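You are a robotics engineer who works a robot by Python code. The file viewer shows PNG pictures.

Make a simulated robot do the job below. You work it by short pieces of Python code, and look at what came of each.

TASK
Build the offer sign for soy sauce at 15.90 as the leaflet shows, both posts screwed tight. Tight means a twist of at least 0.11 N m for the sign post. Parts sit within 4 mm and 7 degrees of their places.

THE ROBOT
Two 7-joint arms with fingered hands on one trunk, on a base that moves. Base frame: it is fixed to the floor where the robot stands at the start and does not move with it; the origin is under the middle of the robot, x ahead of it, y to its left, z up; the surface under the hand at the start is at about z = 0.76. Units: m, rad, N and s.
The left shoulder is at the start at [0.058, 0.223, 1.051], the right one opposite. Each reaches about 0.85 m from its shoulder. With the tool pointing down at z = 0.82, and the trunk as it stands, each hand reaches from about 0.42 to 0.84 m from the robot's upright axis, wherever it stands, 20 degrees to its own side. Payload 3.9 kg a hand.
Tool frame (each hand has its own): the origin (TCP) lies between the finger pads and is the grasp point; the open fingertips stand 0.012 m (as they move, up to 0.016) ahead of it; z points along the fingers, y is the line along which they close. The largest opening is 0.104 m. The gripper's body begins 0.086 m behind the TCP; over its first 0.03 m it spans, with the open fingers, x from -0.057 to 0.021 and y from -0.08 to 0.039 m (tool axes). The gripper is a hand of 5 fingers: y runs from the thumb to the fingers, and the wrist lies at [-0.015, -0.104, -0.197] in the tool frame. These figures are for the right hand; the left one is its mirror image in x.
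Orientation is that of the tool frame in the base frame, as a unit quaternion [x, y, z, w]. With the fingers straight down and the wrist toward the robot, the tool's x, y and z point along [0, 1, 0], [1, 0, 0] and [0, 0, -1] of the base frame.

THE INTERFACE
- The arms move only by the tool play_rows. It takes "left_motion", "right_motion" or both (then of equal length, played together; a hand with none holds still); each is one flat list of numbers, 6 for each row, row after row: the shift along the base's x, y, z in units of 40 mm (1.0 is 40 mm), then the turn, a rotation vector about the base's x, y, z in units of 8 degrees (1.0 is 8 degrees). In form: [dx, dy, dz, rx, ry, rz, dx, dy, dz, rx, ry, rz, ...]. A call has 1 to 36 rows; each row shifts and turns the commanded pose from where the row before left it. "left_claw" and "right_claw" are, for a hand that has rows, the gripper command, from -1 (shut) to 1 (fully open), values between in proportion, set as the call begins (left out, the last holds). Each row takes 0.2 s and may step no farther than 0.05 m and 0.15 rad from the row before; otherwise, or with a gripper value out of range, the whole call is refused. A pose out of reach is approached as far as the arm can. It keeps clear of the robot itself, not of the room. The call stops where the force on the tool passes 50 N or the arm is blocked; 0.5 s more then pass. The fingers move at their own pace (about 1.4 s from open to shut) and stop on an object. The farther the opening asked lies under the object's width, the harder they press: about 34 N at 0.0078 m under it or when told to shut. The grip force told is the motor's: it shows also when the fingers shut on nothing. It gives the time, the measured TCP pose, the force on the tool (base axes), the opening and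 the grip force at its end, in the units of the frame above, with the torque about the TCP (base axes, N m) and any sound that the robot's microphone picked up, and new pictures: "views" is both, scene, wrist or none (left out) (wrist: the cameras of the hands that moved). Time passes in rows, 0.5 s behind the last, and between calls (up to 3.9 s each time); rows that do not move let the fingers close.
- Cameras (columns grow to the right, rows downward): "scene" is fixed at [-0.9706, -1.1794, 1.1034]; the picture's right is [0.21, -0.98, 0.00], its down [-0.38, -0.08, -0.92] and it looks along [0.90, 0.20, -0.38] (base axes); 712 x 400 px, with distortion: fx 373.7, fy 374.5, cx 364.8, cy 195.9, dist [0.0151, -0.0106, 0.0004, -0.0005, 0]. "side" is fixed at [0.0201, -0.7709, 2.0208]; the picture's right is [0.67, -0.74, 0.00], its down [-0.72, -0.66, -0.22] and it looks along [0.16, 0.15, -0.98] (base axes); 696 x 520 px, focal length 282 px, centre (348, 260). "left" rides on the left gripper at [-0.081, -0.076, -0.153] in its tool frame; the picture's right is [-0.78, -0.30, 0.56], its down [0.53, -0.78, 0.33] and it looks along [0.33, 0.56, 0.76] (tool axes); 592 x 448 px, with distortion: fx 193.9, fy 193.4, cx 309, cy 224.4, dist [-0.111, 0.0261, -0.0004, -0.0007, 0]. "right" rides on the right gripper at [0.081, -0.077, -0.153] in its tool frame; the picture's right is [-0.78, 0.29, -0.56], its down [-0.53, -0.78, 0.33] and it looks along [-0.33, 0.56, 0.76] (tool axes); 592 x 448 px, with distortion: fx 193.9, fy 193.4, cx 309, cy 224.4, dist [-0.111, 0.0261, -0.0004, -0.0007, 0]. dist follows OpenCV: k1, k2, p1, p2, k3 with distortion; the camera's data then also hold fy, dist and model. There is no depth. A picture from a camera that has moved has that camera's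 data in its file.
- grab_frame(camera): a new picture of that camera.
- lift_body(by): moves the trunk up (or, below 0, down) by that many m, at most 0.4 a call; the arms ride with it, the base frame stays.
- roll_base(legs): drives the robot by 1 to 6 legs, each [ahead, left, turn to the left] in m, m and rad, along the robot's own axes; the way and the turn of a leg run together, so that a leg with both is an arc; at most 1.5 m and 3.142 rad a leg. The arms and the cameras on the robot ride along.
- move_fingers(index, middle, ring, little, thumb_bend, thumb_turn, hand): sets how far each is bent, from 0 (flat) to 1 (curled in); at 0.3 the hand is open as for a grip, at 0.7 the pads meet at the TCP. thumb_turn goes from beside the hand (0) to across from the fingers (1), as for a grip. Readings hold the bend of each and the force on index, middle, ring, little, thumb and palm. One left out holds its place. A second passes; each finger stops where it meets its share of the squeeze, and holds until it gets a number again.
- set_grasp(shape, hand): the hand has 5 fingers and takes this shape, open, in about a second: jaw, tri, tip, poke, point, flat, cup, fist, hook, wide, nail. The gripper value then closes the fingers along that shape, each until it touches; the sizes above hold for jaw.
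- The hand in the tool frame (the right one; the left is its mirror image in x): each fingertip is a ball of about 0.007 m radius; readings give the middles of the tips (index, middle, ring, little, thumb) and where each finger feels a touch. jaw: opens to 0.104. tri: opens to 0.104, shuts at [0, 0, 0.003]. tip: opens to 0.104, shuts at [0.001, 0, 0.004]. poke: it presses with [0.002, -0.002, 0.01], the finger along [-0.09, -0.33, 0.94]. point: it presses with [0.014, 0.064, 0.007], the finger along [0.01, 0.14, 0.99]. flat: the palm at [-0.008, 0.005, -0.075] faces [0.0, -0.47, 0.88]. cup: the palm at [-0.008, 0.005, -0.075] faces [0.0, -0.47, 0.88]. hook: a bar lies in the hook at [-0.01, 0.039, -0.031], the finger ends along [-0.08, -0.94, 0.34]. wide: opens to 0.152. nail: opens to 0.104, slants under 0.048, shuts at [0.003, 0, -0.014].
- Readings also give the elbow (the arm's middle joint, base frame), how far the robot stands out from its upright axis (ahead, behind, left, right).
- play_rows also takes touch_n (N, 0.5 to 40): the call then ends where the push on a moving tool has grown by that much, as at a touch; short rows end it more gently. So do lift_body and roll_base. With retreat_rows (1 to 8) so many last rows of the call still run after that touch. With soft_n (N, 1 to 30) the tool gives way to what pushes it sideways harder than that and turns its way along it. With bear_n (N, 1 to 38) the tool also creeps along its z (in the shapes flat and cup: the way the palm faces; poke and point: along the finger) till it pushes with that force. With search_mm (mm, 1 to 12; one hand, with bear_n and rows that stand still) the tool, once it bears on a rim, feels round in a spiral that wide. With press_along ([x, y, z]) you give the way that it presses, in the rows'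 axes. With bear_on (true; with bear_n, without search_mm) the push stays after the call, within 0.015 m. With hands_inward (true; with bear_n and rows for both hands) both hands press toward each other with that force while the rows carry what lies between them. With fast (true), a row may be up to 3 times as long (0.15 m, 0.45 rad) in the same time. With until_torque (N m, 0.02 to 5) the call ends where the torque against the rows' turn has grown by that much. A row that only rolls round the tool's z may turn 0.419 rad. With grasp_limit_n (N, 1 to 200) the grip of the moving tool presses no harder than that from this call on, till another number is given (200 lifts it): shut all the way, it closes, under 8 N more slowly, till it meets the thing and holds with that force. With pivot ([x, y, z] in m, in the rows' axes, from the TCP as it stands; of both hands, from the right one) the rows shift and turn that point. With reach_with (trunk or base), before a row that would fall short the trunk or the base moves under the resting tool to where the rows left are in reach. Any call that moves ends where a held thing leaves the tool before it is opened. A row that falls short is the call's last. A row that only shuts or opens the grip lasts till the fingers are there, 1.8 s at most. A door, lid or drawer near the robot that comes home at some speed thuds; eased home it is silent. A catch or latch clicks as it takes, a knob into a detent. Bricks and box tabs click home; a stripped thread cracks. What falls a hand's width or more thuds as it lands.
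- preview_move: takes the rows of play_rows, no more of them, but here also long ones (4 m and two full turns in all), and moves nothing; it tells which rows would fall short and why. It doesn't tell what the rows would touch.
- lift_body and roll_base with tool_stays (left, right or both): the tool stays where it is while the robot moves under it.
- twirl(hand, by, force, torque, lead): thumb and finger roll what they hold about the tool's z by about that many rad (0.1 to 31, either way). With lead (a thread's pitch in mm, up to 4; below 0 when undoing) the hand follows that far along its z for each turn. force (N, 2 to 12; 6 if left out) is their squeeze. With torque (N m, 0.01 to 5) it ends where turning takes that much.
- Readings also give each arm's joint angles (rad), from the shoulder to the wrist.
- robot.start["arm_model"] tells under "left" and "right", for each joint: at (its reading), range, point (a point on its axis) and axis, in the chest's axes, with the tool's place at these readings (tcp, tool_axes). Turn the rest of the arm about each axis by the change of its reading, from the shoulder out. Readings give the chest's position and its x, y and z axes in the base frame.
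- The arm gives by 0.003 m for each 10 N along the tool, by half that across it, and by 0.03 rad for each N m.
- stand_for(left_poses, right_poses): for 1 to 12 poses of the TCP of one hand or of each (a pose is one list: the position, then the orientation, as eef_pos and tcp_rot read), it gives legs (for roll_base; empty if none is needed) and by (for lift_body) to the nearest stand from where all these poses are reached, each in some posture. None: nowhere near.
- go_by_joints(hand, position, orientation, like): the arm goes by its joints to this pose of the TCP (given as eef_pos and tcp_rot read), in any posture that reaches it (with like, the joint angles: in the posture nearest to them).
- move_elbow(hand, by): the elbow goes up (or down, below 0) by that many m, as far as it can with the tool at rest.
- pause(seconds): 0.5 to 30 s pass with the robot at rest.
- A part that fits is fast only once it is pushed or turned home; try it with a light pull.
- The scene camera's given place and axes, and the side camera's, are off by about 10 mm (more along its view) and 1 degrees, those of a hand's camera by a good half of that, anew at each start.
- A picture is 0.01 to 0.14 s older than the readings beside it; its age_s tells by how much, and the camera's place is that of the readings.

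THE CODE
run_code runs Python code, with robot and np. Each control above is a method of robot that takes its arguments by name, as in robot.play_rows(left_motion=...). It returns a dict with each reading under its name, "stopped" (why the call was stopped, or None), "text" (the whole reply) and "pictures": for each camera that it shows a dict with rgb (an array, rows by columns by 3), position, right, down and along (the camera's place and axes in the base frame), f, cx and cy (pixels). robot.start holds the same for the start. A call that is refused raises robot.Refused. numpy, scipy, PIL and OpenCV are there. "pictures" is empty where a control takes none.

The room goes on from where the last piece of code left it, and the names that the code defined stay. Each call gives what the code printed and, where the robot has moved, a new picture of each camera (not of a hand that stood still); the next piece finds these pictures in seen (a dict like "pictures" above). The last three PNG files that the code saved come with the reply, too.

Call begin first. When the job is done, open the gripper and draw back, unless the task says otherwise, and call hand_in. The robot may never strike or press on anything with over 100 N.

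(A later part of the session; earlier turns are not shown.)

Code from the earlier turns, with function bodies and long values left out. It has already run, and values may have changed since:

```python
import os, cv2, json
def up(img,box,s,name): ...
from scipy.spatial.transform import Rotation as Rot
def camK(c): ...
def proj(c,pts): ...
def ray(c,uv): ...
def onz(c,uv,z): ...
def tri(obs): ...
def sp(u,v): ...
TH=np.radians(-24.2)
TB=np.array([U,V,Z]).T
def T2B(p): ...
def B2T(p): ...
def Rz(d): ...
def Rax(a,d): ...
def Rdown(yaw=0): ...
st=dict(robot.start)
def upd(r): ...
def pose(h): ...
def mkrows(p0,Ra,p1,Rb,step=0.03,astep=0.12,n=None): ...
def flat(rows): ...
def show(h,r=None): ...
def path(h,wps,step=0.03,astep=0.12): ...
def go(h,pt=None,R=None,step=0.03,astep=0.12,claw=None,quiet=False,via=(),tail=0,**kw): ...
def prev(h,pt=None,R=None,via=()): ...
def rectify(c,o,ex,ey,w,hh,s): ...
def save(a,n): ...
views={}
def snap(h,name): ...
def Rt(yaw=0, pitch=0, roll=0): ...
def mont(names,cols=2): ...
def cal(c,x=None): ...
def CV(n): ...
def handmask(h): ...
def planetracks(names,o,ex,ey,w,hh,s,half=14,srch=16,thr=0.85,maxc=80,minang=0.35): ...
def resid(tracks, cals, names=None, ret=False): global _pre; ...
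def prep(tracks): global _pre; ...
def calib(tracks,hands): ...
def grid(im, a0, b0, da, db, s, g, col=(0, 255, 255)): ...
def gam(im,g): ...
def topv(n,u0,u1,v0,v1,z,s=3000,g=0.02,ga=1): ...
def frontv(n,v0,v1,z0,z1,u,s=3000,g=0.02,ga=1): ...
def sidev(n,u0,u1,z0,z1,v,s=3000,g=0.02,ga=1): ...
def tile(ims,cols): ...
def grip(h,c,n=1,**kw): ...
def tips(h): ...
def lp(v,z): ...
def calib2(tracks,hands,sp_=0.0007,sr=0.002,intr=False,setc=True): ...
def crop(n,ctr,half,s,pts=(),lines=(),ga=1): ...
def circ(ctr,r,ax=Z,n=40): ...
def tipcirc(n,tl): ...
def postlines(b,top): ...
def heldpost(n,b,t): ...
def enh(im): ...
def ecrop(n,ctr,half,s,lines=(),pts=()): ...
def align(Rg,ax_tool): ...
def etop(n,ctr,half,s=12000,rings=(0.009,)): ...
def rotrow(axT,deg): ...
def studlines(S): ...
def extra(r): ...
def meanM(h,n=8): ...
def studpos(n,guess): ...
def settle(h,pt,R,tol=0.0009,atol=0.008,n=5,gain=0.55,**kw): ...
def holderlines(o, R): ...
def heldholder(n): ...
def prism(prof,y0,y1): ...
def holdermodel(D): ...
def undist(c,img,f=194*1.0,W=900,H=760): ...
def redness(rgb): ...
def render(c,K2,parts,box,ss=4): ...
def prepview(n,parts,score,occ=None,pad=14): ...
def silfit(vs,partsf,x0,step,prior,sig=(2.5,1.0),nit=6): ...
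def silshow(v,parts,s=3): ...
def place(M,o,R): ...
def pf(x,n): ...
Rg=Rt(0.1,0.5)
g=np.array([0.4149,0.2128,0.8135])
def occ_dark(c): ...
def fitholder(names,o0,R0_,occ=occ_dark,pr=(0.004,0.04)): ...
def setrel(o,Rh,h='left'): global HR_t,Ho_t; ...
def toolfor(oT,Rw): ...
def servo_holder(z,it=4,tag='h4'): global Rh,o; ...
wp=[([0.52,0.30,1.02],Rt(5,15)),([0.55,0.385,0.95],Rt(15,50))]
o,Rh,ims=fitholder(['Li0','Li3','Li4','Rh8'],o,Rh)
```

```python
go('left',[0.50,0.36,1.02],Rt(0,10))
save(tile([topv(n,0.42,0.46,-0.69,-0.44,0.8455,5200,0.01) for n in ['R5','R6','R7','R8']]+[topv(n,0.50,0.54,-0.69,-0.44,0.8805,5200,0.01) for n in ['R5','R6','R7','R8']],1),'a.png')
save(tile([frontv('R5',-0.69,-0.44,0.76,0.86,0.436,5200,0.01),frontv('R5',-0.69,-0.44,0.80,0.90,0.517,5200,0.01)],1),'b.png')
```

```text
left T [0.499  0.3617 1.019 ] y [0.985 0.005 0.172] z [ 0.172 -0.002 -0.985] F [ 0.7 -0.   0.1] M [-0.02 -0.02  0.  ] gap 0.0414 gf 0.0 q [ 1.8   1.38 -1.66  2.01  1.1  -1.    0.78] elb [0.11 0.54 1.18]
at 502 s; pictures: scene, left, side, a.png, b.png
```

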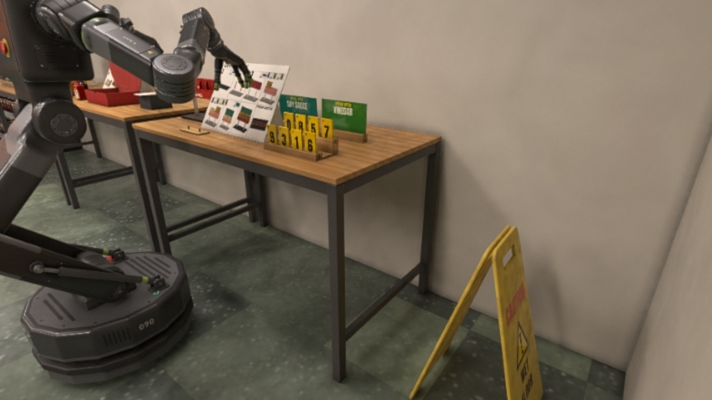

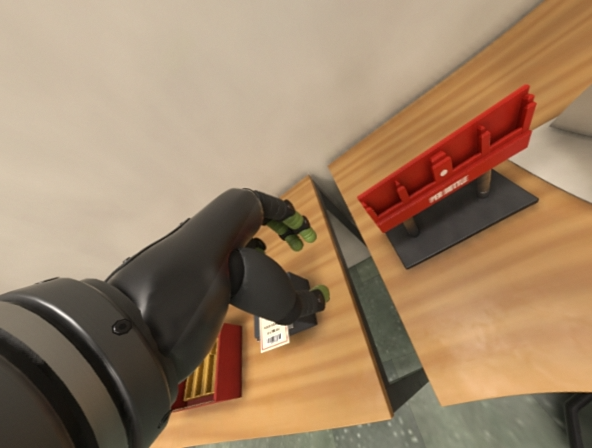

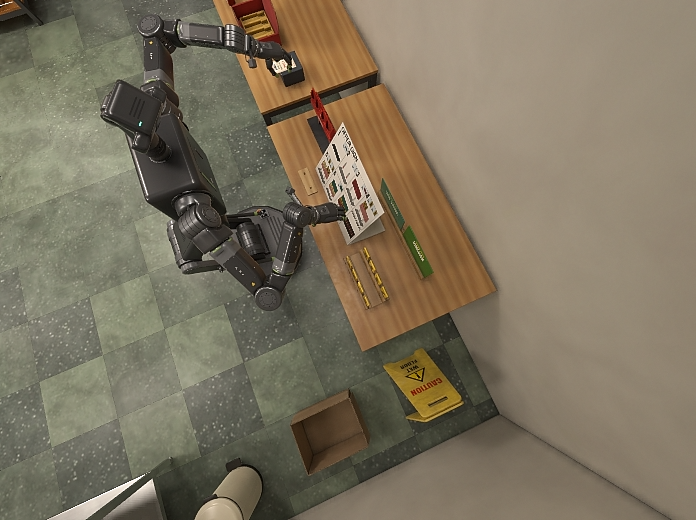

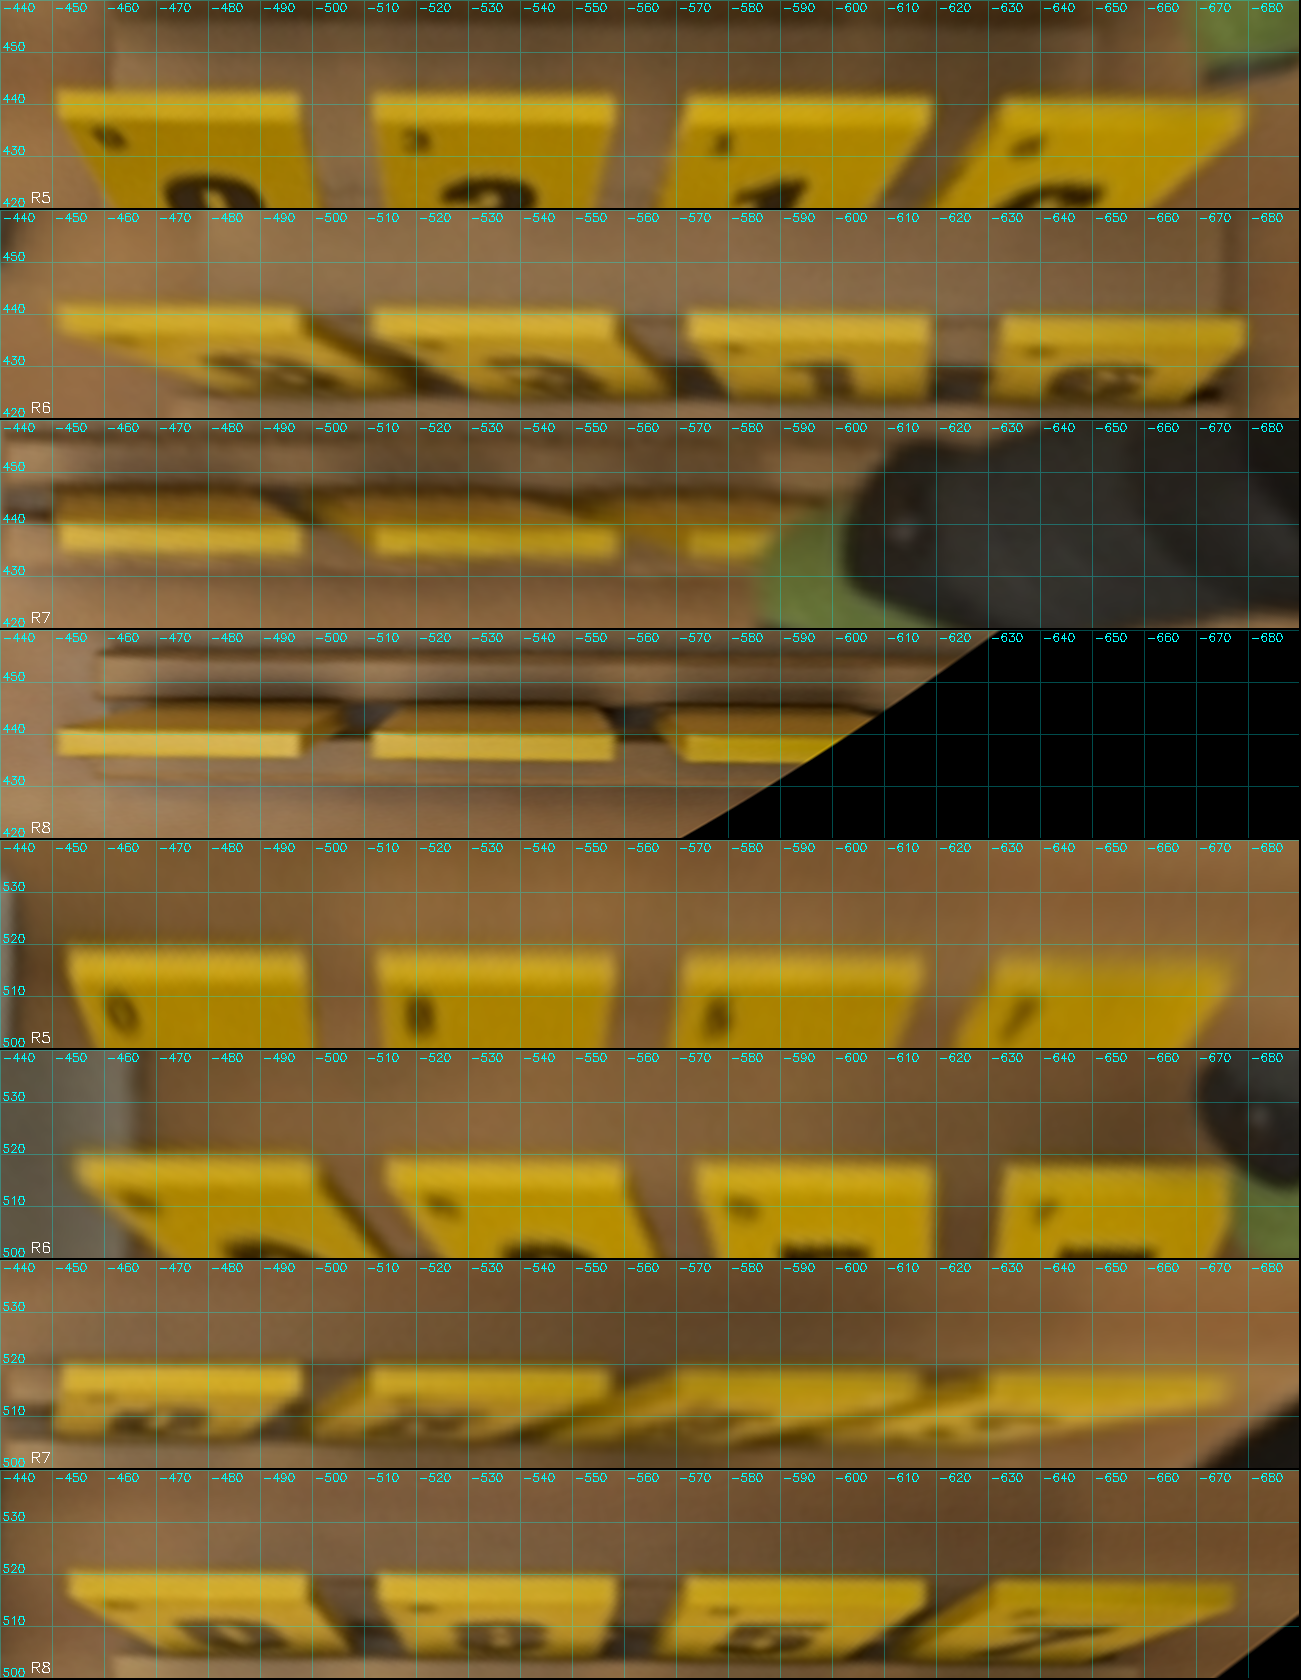

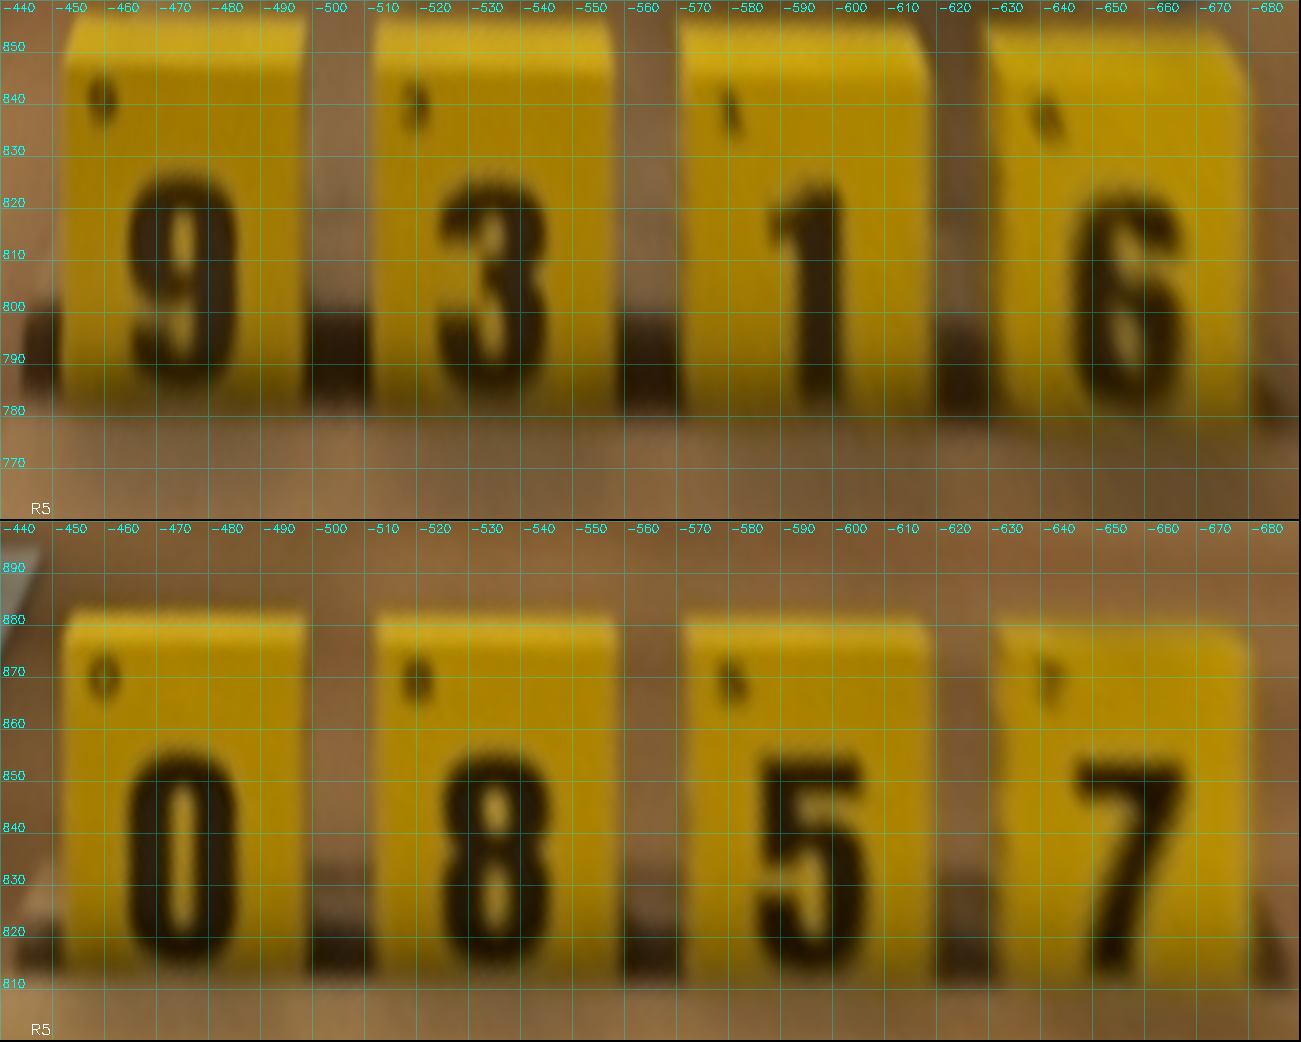

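```python
TILES={'1':(0.4367,-0.595,0.847),'5':(0.5175,-0.595,0.877),'9':(0.4378,-0.4745,0.847),'0':(0.5185,-0.475,0.877)}
POCK={'1':0.273,'5':0.2182,'9':0.1498,'0':0.0952}
def ps(pt,R): return [float(a) for a in np.r_[T2B(pt),Rot.from_matrix(R).as_quat()]]
ins=[ps([0.596,v,z],Rt(-0.5)) for v in(0.273,0.095) for z in(0.965,1.05)]
pk=[ps([a[0],a[1],a[2]+dz],Rt(-0.6)) for a in(TILES['1'],TILES['5'],TILES['9']) for dz in(-0.005,0.09)]
for P_ in(ins,pk,ins+pk): print(robot.stand_for(right_poses=P_)['text'])
r=upd(robot.set_grasp(shape='tri',hand='right'))
grip('right',-0.4,4);tips('right')
prev('right',[0.4367,-0.595,0.8425],Rt(-0.6),via=[([0.4367,-0.595,0.95],Rt(-0.6))])
```

```text
legs: [[0.075, 0.225, 0.0]]
by: 0.0
legs: [[0.075, 0.0, 0.0]]
by: 0.0
legs: [[0.15, 0.075, 0.0], [0.0, 0.0, 0.262]]
by: 0.0
right tri gap 0.0325 gf 0.1 ff [0.1, 0.0, 0.0, 0.1, 0.0, 0.0] tips [[0.0088, 0.023, 0.0042], [-0.008, 0.0228, 0.003], [-0.0253, -0.0084, -0.0549], [-0.0359, -0.0076, -0.0624], [0.0, -0.0232, 0.0023]]
every row is in reach
right fingertips at the last pose, as now bent (base frame): [[0.178, -0.727, 0.84], [0.171, -0.742, 0.841], [0.137, -0.744, 0.898], [0.131, -0.753, 0.906], [0.132, -0.714, 0.84]]
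at 505 s; pictures: scene, right, side
```

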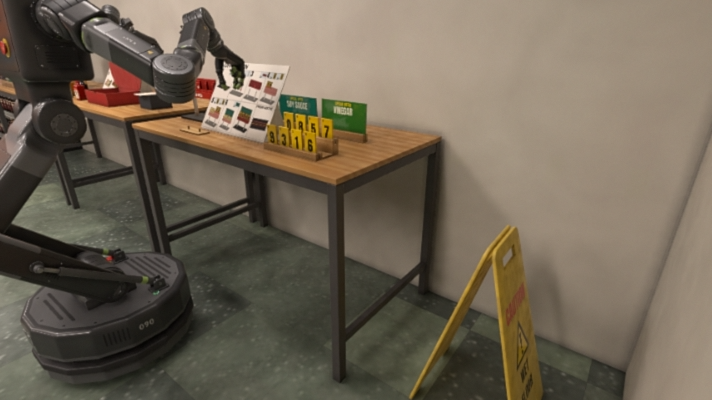

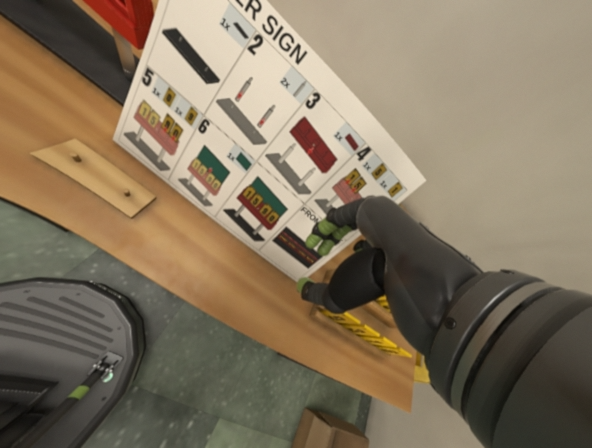

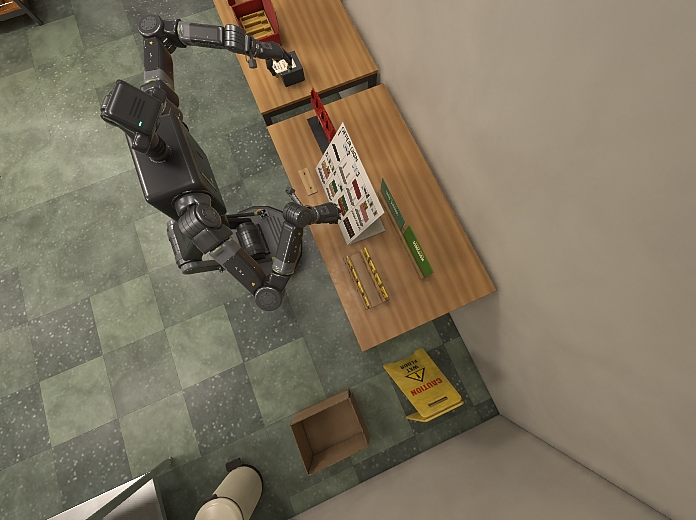

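```python
go('left',[0.40,0.24,1.03],Rt(-20,10))
def tilebox(o,R,w=0.046,t=0.005,H=0.076):
    # origin: top centre; x back, y left, z up
    return o+np.array([[x,y,z] for x in(-t/2,t/2) for y in(-w/2,w/2) for z in(0,-H)])@R.T
def boxlines(B): return [B[[0,2,3,1,0]],B[[4,6,7,5,4]]]+[B[[i,i+4]] for i in range(4)]
def approach_tile(k):
    global Rg,g
    T_=np.array(TILES[k]);Rg=Rt(-0.6,2);g=T_+[0.0015,0,-0.0055]
    go('right',g+[0,0,0.04],Rg,via=[([0.43,g[1]+0.03,0.96],Rg)],claw=-0.45);settle('right',g+[0,0,0.04],Rg)
    snap('right','Rk0')
    go('right',g,Rg,step=0.008,touch_n=3);settle('right',g,Rg)
    snap('right','Rk1')
    B=tilebox(T2B(T_),TB@Rz(-0.6))
    save(tile([crop(n,T2B(T_)-[0,0,0.01],50,6,lines=boxlines(B)) for n in ['Rk0','Rk1']],2),'a.png')
approach_tile('1')
```

```text
left T [0.4007 0.2358 1.0301] y [ 0.923 -0.343  0.177] z [ 0.168 -0.056 -0.984] F [ 0.8 -0.3  0.4] M [-0.01  0.02  0.  ] gap 0.0414 gf 0.0 q [ 1.78  1.4  -1.59  2.4   1.14 -1.02  0.8 ] elb [0.1  0.54 1.18]
right T [ 0.4406 -0.5983  0.8828] y [ 0.999 -0.01   0.037] z [ 0.037 -0.005 -0.999] F [ 0.7 -0.3 -0.1] M [-0.02 -0.04 -0.02] gap 0.0273 gf 0.0 q [ 0.06  1.12  0.29  1.45  1.24 -1.12 -0.25] elb [ 0.04 -0.52  1.02]
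right T [ 0.4386 -0.5959  0.8822] y [ 0.999 -0.01   0.038] z [ 0.038 -0.004 -0.999] F [-0.3  0.3  0. ] M [-0.01  0.02  0.03] gap 0.0273 gf 0.1 q [ 0.04  1.12  0.3   1.46  1.23 -1.12 -0.25] elb [ 0.04 -0.52  1.02]
right T [ 0.4366 -0.5941  0.8411] y [ 0.999 -0.011  0.035] z [ 0.035  0.006 -0.999] F [0.1 0.1 0.2] M [-0.07 -0.02  0.  ] gap 0.0273 gf 0.3 q [ 0.04  1.06  0.26  1.42  1.21 -1.05 -0.29] elb [ 0.04 -0.51  1.  ]
right T [ 0.4377 -0.5948  0.8422] y [ 0.999 -0.01   0.039] z [ 0.039 -0.002 -0.999] F [ 0.1 -0.3 -0.1] M [ 0.04  0.01 -0.03] gap 0.0273 gf 0.0 q [ 0.04  1.06  0.26  1.42  1.21 -1.05 -0.29] elb [ 0.04 -0.51  1.  ]
at 517 s; pictures: scene, right, left, side, a.png
```

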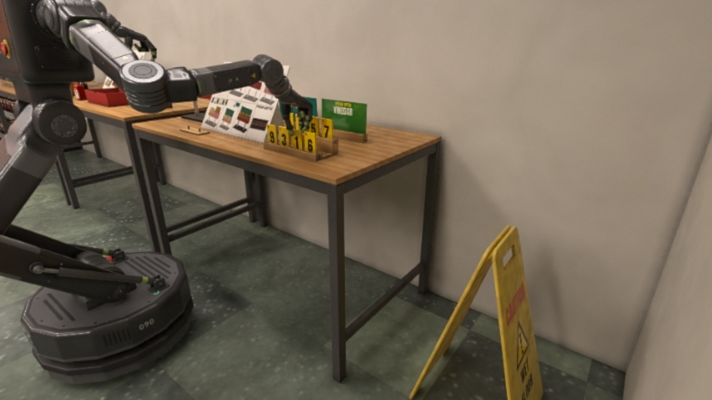

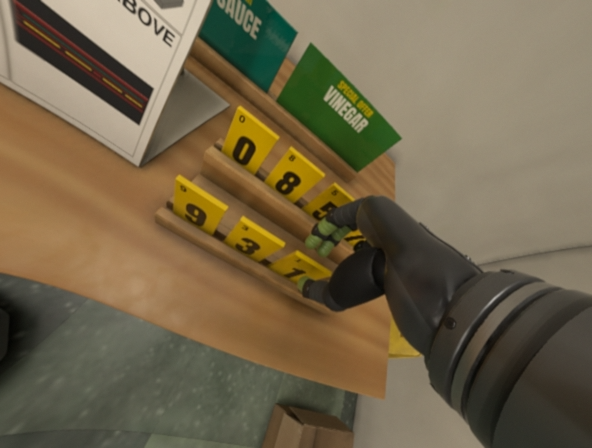

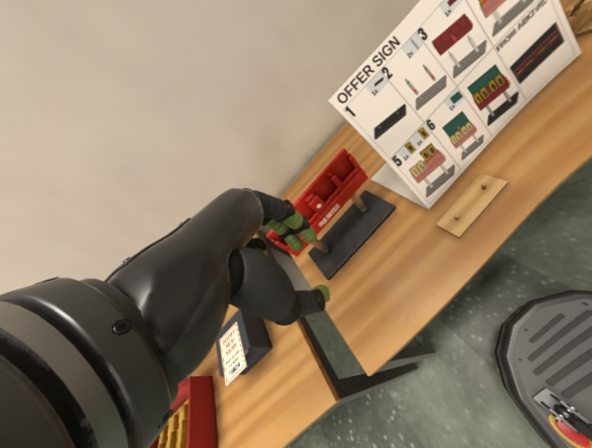

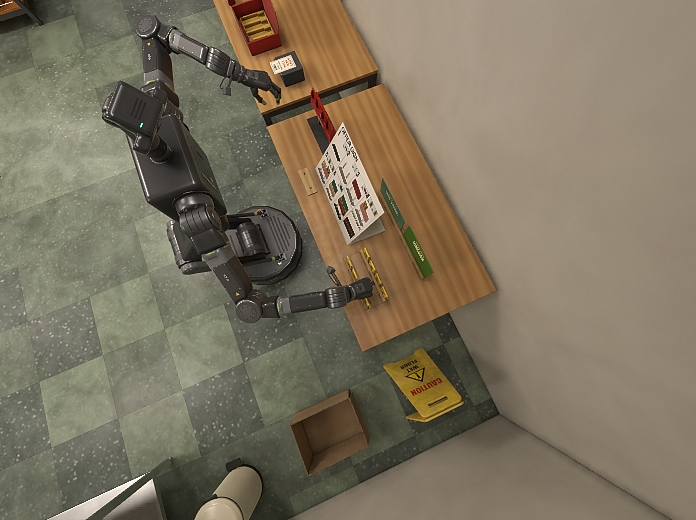

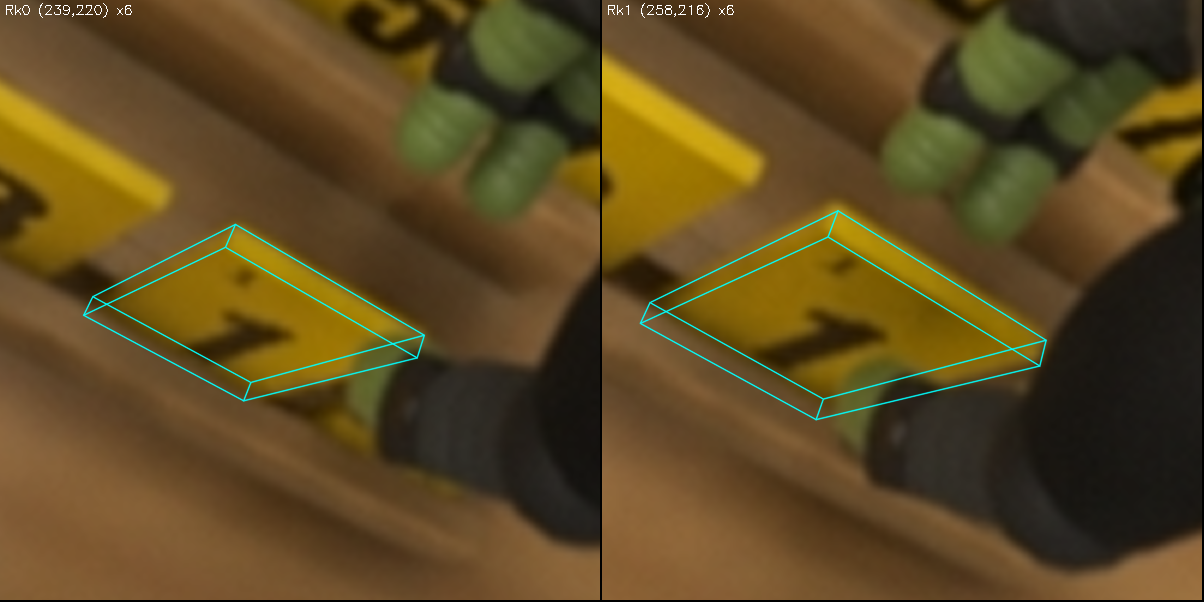

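```python
def take_tile(k):
    global To_t,TR_t
    r=grip('right',-1,8,grasp_limit_n=15);tips('right');print(st['right_touch'],B2T(st['right_mean force']))
    snap('right','Rk2')
    pg,Rg_=pose('right');To_t=Rg_.T@(T2B(TILES[k])-pg);TR_t=Rg_.T@TB@Rz(-0.6)
    p=B2T(pg)
    for i in range(4):
        r=upd(robot.play_rows(right_motion=[0,0,0.09,0,0,0]*2+[0.]*12))
        print(B2T(st['right_eef_pos']),'mean',B2T(st['right_mean force']).round(2),r['stopped'])
        if abs(st['right_mean force'][2])>4 or r['stopped']: return
    r=go('right',p+[0,0,0.11],None,step=0.015);tips('right');print(st['right_touch'])
    snap('right','Rk3')
    save(tile([crop(n,views[n]['tp']-[0,0,0.02],50,6,lines=boxlines(tilebox(views[n]['tp']+views[n]['tR']@To_t,views[n]['tR']@TR_t))) for n in ['Rk2','Rk3']],2),'a.png')
take_tile('1')
```

```text
right tri gap 0.0002 gf 14.9 ff [7.1, 8.0, 0.0, 0.1, 15.3, 0.1] tips [[0.0082, 0.0085, 0.0036], [-0.0085, 0.0081, 0.0035], [-0.025, -0.0054, -0.0632], [-0.0371, -0.0054, -0.0686], [-0.0002, -0.0063, 0.0031]]
[[0.0085, 0.0025, 0.0032], [-0.0093, 0.0027, 0.0038], None, None, [-0.0004, -0.0009, 0.0026]] [-0.2731 -0.0021  0.18  ]
[ 0.4391 -0.594   0.8488] mean [-0.48 -0.04 -0.13] None
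[ 0.4394 -0.5965  0.8551] mean [ 0.46  0.02 -0.45] None
[ 0.4391 -0.5952  0.8637] mean [-0.48 -0.16  0.41] None
[ 0.4399 -0.596   0.8705] mean [-0.06  0.21  0.08] None
right T [ 0.4375 -0.5973  0.9507] y [ 0.999 -0.012  0.03 ] z [ 0.03  -0.005 -1.   ] F [-0.2 -0.1 -0.7] M [ 0.03  0.01 -0.02] gap 0.0002 gf 14.5 q [ 0.12  1.22  0.31  1.49  1.29 -1.24 -0.19] elb [ 0.05 -0.53  1.06]
right tri gap 0.0002 gf 14.5 ff [7.1, 8.1, 0.0, 0.0, 15.2, 0.0] tips [[0.0073, 0.0081, 0.0037], [-0.0095, 0.0073, 0.0037], [-0.0247, -0.0052, -0.0651], [-0.0367, -0.006, -0.0714], [-0.0012, -0.0073, 0.0028]]
[[0.009, 0.0035, 0.0024], [-0.0101, 0.0014, 0.0041], None, None, [-0.0006, -0.0019, 0.0033]]
at 525 s; pictures: scene, right, side, a.png
```

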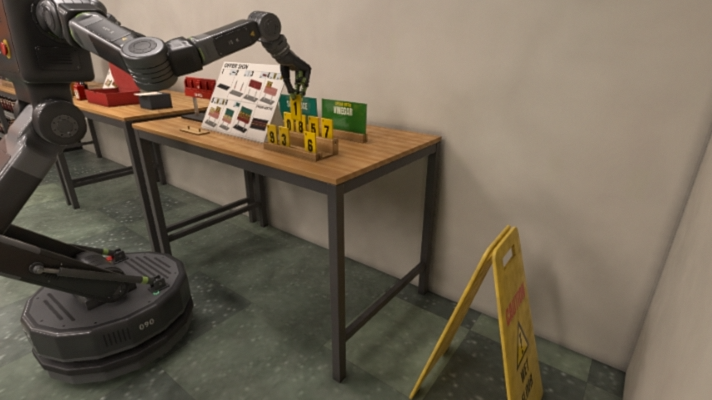

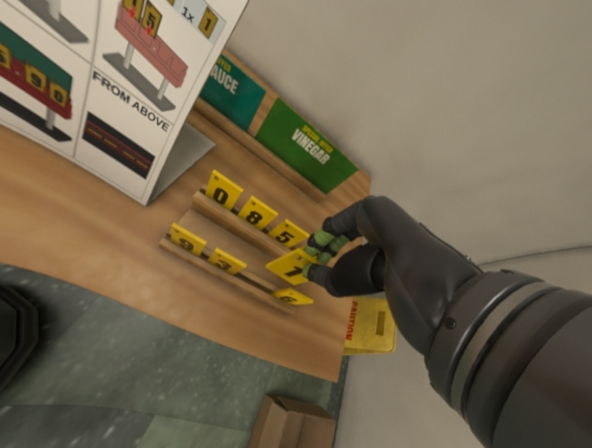

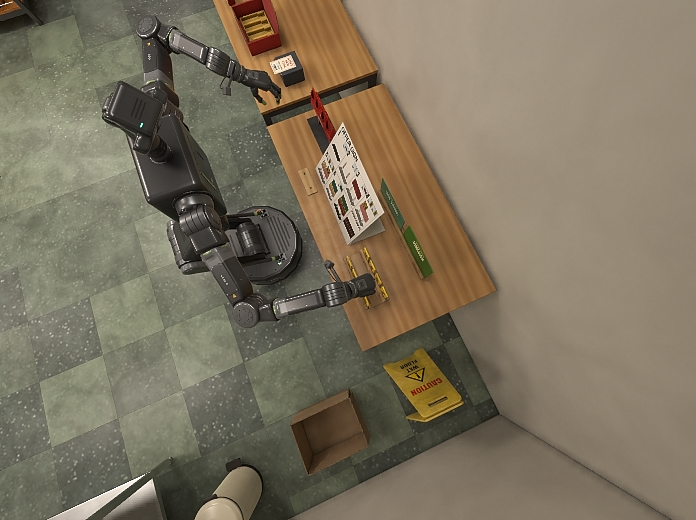

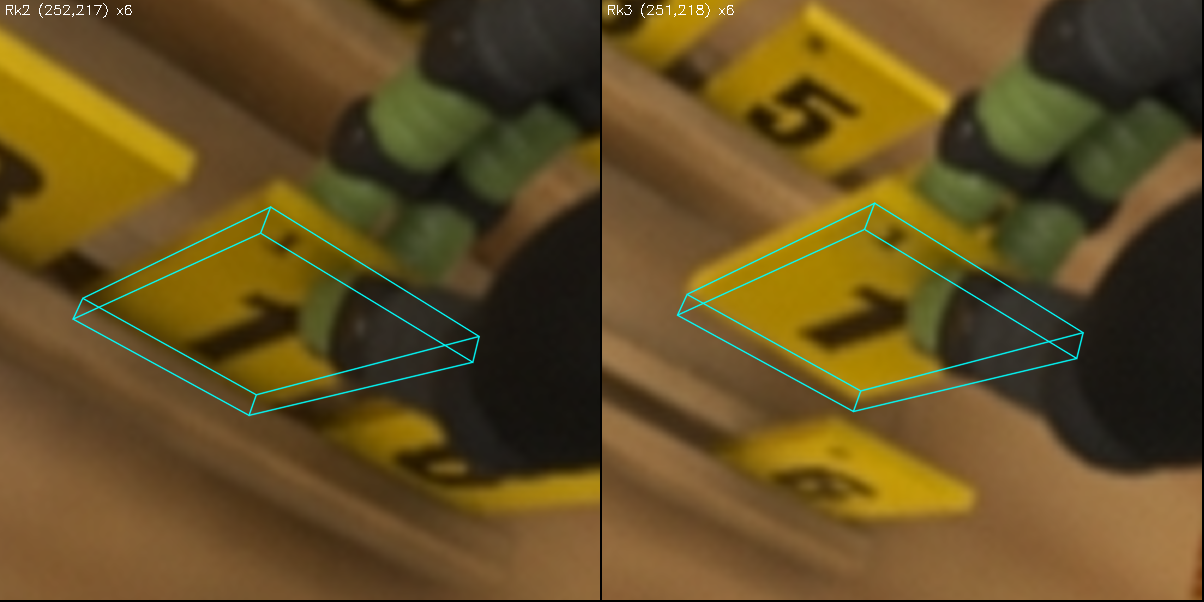

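```python
def basepos():
    x,y,h=st['robot x, y, heading'];return B2T([x,y,0])[:2],h
def drive(u,v):
    b,h=basepos();d=T2B([u-b[0],v-b[1],0]);c,s=np.cos(h),np.sin(h)
    r=upd(robot.roll_base(legs=[[float(c*d[0]+s*d[1]),float(-s*d[0]+c*d[1]),float(TH-h)]]))
    print('base',basepos(),r['stopped']);return r
go('right',[0.42,-0.33,1.05],Rt(-0.6,2),via=[([0.43,-0.58,1.0],None)])
drive(0,0.38)
show('right');show('left');tips('right')
prev('right',[0.596,0.273,0.965],Rt(-0.5,2),via=[([0.596,0.273,1.05],Rt(-0.5,2))])
```

```text
right T [ 0.4215 -0.3271  1.053 ] y [ 0.999 -0.012  0.034] z [ 0.034  0.004 -0.999] F [ 0.1 -0.9 -0.1] M [ 0.01 -0.03 -0.02] gap 0.0003 gf 15.1 q [ 0.84  1.16 -0.32  2.2   1.13 -1.66  0.71] elb [ 0.14 -0.52  1.08]
base (array([0.0001, 0.3853]), -0.426) None
right T [0.42   0.0571 1.053 ] y [ 0.999 -0.01   0.035] z [ 0.035  0.003 -0.999] F [-0.2  0.4 -0.3] M [0.   0.   0.01] gap 0.0003 gf 15.5 q [ 0.85  1.16 -0.32  2.2   1.13 -1.66  0.71] elb [ 0.13 -0.14  1.08]
left T [0.3982 0.6216 1.0283] y [ 0.925 -0.337  0.176] z [ 0.167 -0.057 -0.984] F [-0.1 -0.3  0.3] M [ 0.02 -0.01 -0.01] gap 0.0414 gf 0.1 q [ 1.8   1.4  -1.58  2.4   1.17 -1.03  0.79] elb [0.1  0.93 1.17]
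right tri gap 0.0003 gf 15.5 ff [6.2, 9.6, 0.0, 0.1, 15.8, 0.1] tips [[0.0078, 0.0064, 0.0027], [-0.0088, 0.0063, 0.003], [-0.0247, -0.0052, -0.0651], [-0.0367, -0.006, -0.0714], [0.0001, -0.0066, 0.0031]]
every row is in reach
right fingertips at the last pose, as now bent (base frame): [[0.665, 0.009, 0.962], [0.657, -0.007, 0.962], [0.639, -0.015, 1.03], [0.633, -0.026, 1.036], [0.649, 0.007, 0.962]]
at 531 s; pictures: scene, right, left, side
```

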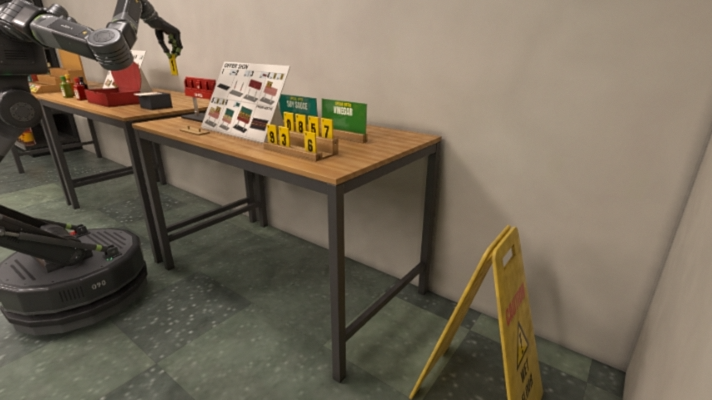

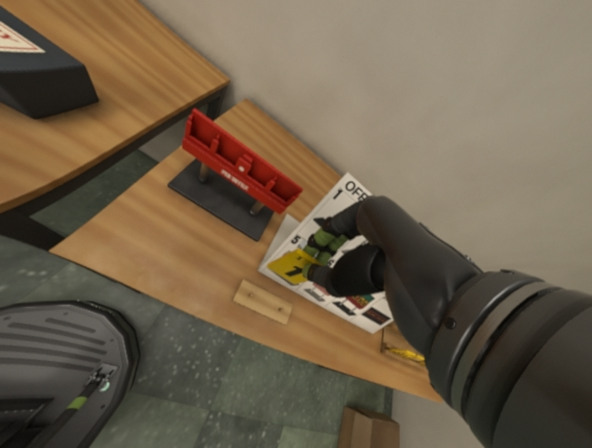

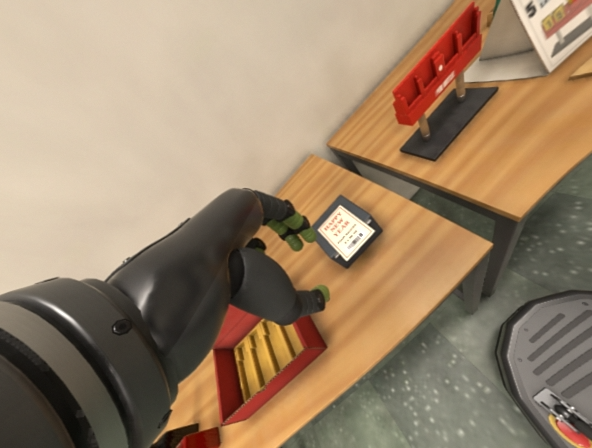

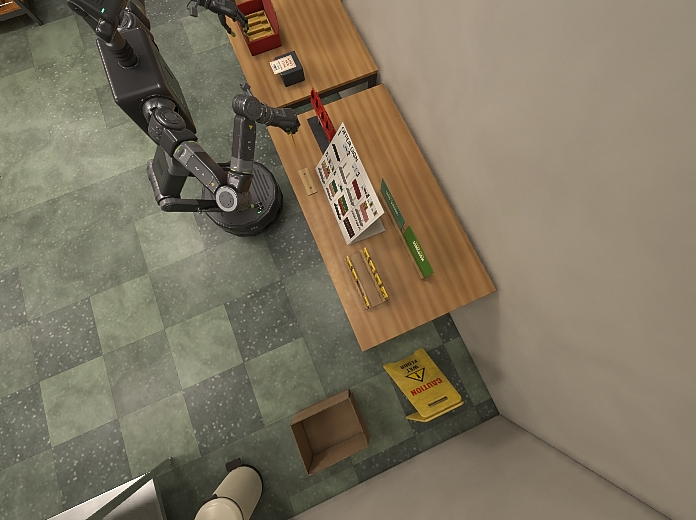

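```python
OBS=([0.62,0.44,0.94],Rt(-70,15));OBSvia=[([0.52,0.50,1.02],Rt(-50,12))]
prev('left',*OBS,via=OBSvia)
go('left',*OBS,via=OBSvia)
go('right',[0.594,0.273,1.045],Rt(-0.5,2),via=[([0.50,0.25,1.06],Rt(-0.5,2))])
snap('left','Lm0');snap('right','Rm0')
```

```text
every row is in reach
left fingertips at the last pose, as now bent (base frame): [[0.735, 0.119, 0.944], [0.753, 0.118, 0.944], [0.773, 0.166, 0.992], [0.784, 0.168, 0.998], [0.748, 0.174, 0.93]]
left T [0.6208 0.4393 0.9406] y [ 0.335 -0.906  0.258] z [ 0.087 -0.243 -0.966] F [ 0.   0.4 -0.1] M [-0.01 -0.01 -0.02] gap 0.0414 gf 0.1 q [ 1.41  0.47 -1.35  1.08  1.99 -0.9  -0.87] elb [0.31 0.74 1.11]
right T [0.5921 0.2731 1.0467] y [ 0.999 -0.009  0.034] z [ 0.034 -0.006 -0.999] F [-0.3 -0.3 -0.3] M [-0.02  0.    0.  ] gap 0.0 gf 15.0 q [ 1.43  0.45 -1.03  1.58  0.8  -1.63  0.89] elb [0.32 0.03 1.11]
at 537 s; pictures: scene, right, left, side
```

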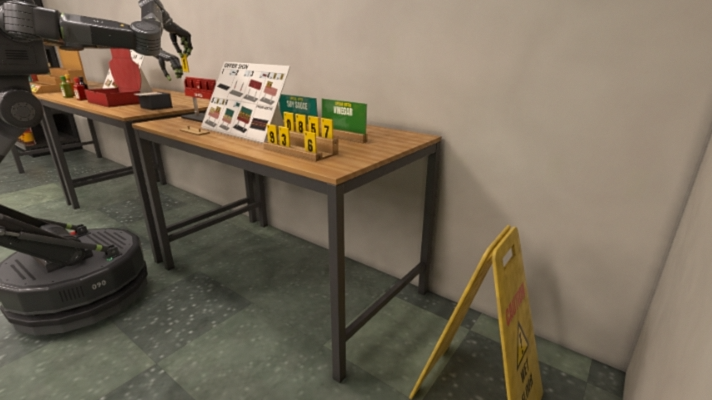

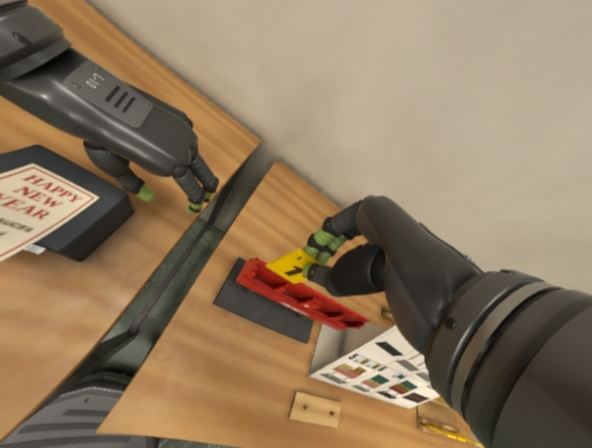

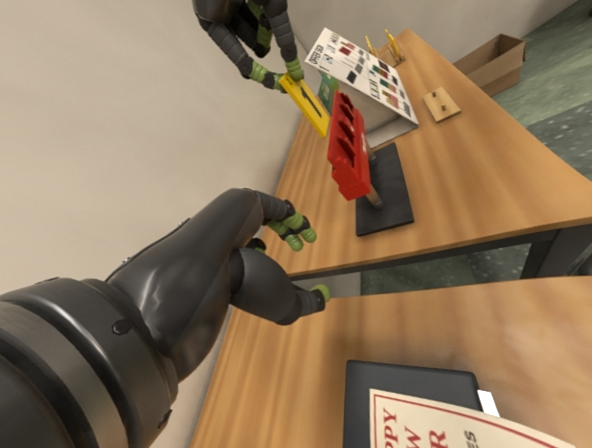

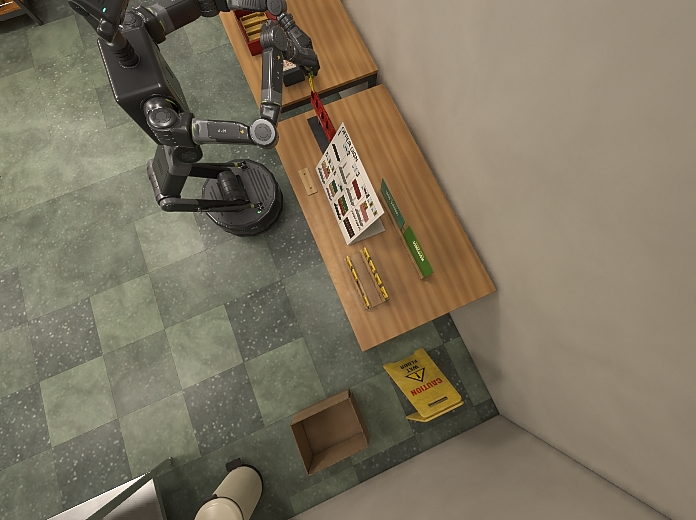

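```python
def yellowness(rgb):
    f=rgb.astype(np.float32);y=np.minimum(f[...,0],f[...,1])-1.6*f[...,2]
    y=cv2.morphologyEx(y,cv2.MORPH_CLOSE,np.ones((7,7),np.uint8))
    return np.clip((y-12)/75,0,1)
def occ_fingers(hp,hR,r_=0.0105):
    pts=[]
    for t in np.linspace(0,1,12):
        pts.append([0,-0.007-0.035*t,0.003-0.045*t])
        for x_ in(-0.009,0.009): pts.append([x_,0.007+0.035*t,0.004-0.04*t])
    pts=hp+np.array(pts)@hR.T
    def f(c):
        m=np.zeros(c['rgb'].shape[:2],np.uint8)
        for p in pts:
            q=proj(c,circ(p,r_,p-c['position'],12))
            if np.ptp(q)<2000: cv2.fillConvexPoly(m,np.round(q).astype(np.int32),255)
        return m
    return f
TH_=0.076
def fittile(names,o0,R0_,fitH=False,pr=(0.004,0.08),occ2=None):
    hp,hR=pose('right');occ=occ_fingers(hp,hR)
    if occ2 is not None: occ1=occ;occ=lambda c:occ1(c)|occ2(c)
    def pf(x,n): return [tilebox(o0+x[:3],Rot.from_rotvec(x[3:6]).as_matrix()@R0_,H=TH_+x[6])]
    vs=[prepview(n,pf(np.zeros(7),n),yellowness,occ,pad=10) for n in names]
    x,sd=silfit(vs,pf,np.zeros(7),[0.0006]*3+[0.012]*3+[0.001],[pr[0]]*3+[pr[1]]*3+[0.005 if fitH else 1e-5])
    o=o0+x[:3];R=Rot.from_rotvec(x[3:6]).as_matrix()@R0_
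    print('tile top',B2T(o),'rot',np.degrees(Rot.from_matrix(TB.T@R).as_rotvec()).round(1),'bottom',B2T(o-R[:,2]*(TH_+x[6])),'H',round(TH_+x[6],4))
    return o,R,[silshow(v,pf(x,v['n']),6) for v in vs]
def hmask_fix():
    pass
_hm=handmask
def handmask(h):
    m=np.full((448,592),255,np.uint8)
    if h=='left': poly=[(0,280),(100,265),(170,220),(230,175),(315,195),(322,245),(290,255),(310,280),(335,285),(335,315),(300,335),(235,318),(190,400),(170,448),(0,448)]
    else: poly=[(592,275),(490,258),(430,220),(375,186),(325,205),(345,250),(322,275),(325,305),(385,305),(420,390),(460,448),(592,448)]
    cv2.fillPoly(m,[np.array(poly,np.int32)],0);m[:4]=0;m[-4:]=0;m[:,:4]=0;m[:,-4:]=0
    return m
oH,RHm,ims=fitholder(['Lm0','Rm0'],o,Rh,occ=lambda c:cv2.dilate((yellowness(c['rgb'])>0.5).astype(np.uint8)*255,np.ones((5,5),np.uint8))|occ_fingers(*pose('right'),0.016)(c))
pg,Rg_=pose('right')
oT,RT,ims2=fittile(['Lm0','Rm0'],pg+Rg_@(To_t+[0,0.003,0]),Rg_@TR_t,fitH=True)
save(tile(ims+ims2,2),'a.png')
```

```text
holder [0.6014 0.186  0.8679] rot(u,v,z) deg [-0.06  1.53 -0.07] holes [0.6015 0.256  0.8679] [0.6014 0.116  0.868 ]
tile top [0.591  0.2753 1.0525] rot [-0.1 -0.7 -1.4] bottom [0.592  0.2752 0.976 ] H 0.0765
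at 537 s; pictures: a.png
```

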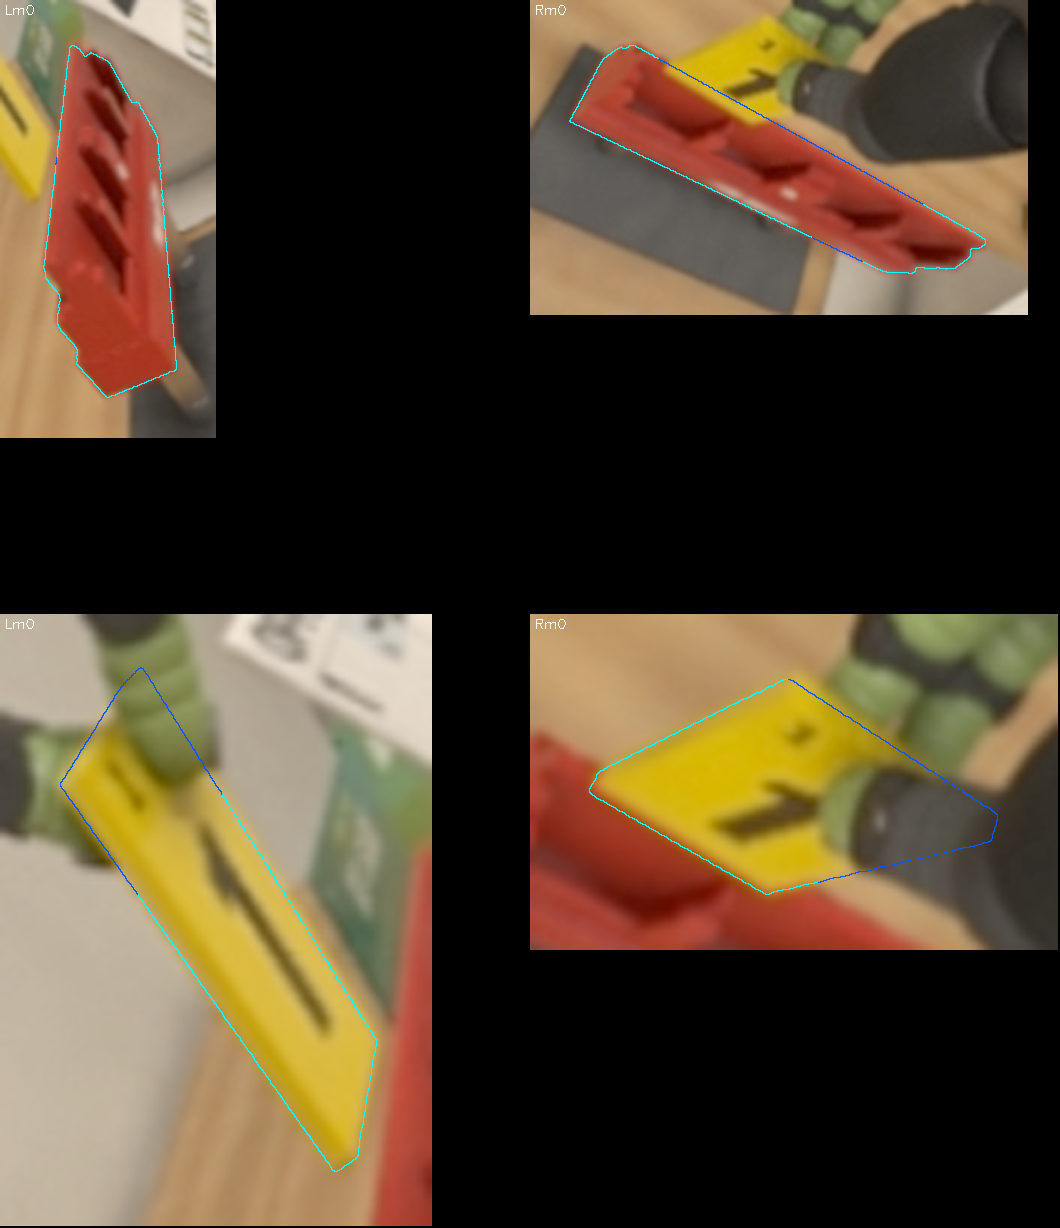

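```python
PY={'1':0.089,'5':0.0342,'9':-0.0342,'0':-0.089};XS=-0.0083
def occ_h(c): return cv2.dilate((yellowness(c['rgb'])>0.5).astype(np.uint8)*255,np.ones((5,5),np.uint8))|occ_fingers(*pose('right'),0.016)(c)
def look_tile(refit_holder=True,tag='m1'):
    global oT,RT,oH,RHm,ims,ims2,To_t,TR_t
    snap('left','L'+tag);snap('right','R'+tag);nm=['L'+tag,'R'+tag]
    if refit_holder: oH,RHm,ims=fitholder(nm,oH,RHm,occ=occ_h,pr=(0.002,0.01))
    pg,Rg_=pose('right');oT,RT,ims2=fittile(nm,pg+Rg_@To_t,Rg_@TR_t)
    To_t=Rg_.T@(oT-pg);TR_t=Rg_.T@RT
    b=RHm.T@(oT-RT[:,2]*TH_-oH);print('  bottom in holder frame',b,'rel rot',np.degrees(Rot.from_matrix(RHm.T@RT).as_rotvec()).round(1))
    return b
def servo_tile(k,z=0.090,it=5):
    for i in range(it):
        bw=oT-RT[:,2]*TH_;tg=oH+RHm@[XS,PY[k],z];e=tg-bw;eh=RHm.T@e;rv=Rot.from_matrix(RHm@RT.T).as_rotvec()
        if abs(eh[0])<0.0008 and abs(eh[1])<0.001 and abs(eh[2])<0.004 and np.degrees(np.linalg.norm(rv))<1.6: print('aligned');return True
        kk=1 if np.linalg.norm(e)>0.005 else 0.65
        dR=Rot.from_rotvec(rv*0.75).as_matrix();pg,Rg_=pose('right')
        pt=bw+kk*e+dR@(pg-bw)
        r=go('right',B2T(pt),dR@Rg_,step=0.008,quiet=True)
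        look_tile()
    return False
pg,Rg_=pose('right');To_t=Rg_.T@(oT-pg);TR_t=Rg_.T@RT
ok=servo_tile('1');show('right')
save(tile(ims2,2),'a.png')
```

```text
holder [0.6018 0.1848 0.8674] rot(u,v,z) deg [-0.49  1.52 -0.14] holes [0.6019 0.2548 0.8668] [0.6016 0.1148 0.868 ]
tile top [0.5972 0.2737 1.0311] rot [-0.1  0.9 -2.1] bottom [0.5959 0.2736 0.9551] H 0.076
  bottom in holder frame [-0.0084  0.088   0.0883] rel rot [ 0.4 -0.6 -2. ]
holder [0.6019 0.1848 0.8674] rot(u,v,z) deg [-0.61  1.44 -0.09] holes [0.602  0.2548 0.8666] [0.6018 0.1148 0.8681]
tile top [0.5976 0.2753 1.0328] rot [-0.6  1.4 -0.6] bottom [0.5958 0.2746 0.9568] H 0.076
  bottom in holder frame [-0.0086  0.0888  0.0902] rel rot [ 0.  -0.  -0.5]
aligned
right T [0.5987 0.2753 1.028 ] y [ 0.999  0.034 -0.003] z [-0.003 -0.008 -1.   ] F [ 0.9  0.3 -0.2] M [0.02 0.01 0.01] gap 0.0 gf 15.3 q [ 1.41  0.44 -1.03  1.52  0.82 -1.59  0.83] elb [0.32 0.04 1.1 ]
at 539 s; pictures: scene, right, side, a.png
```

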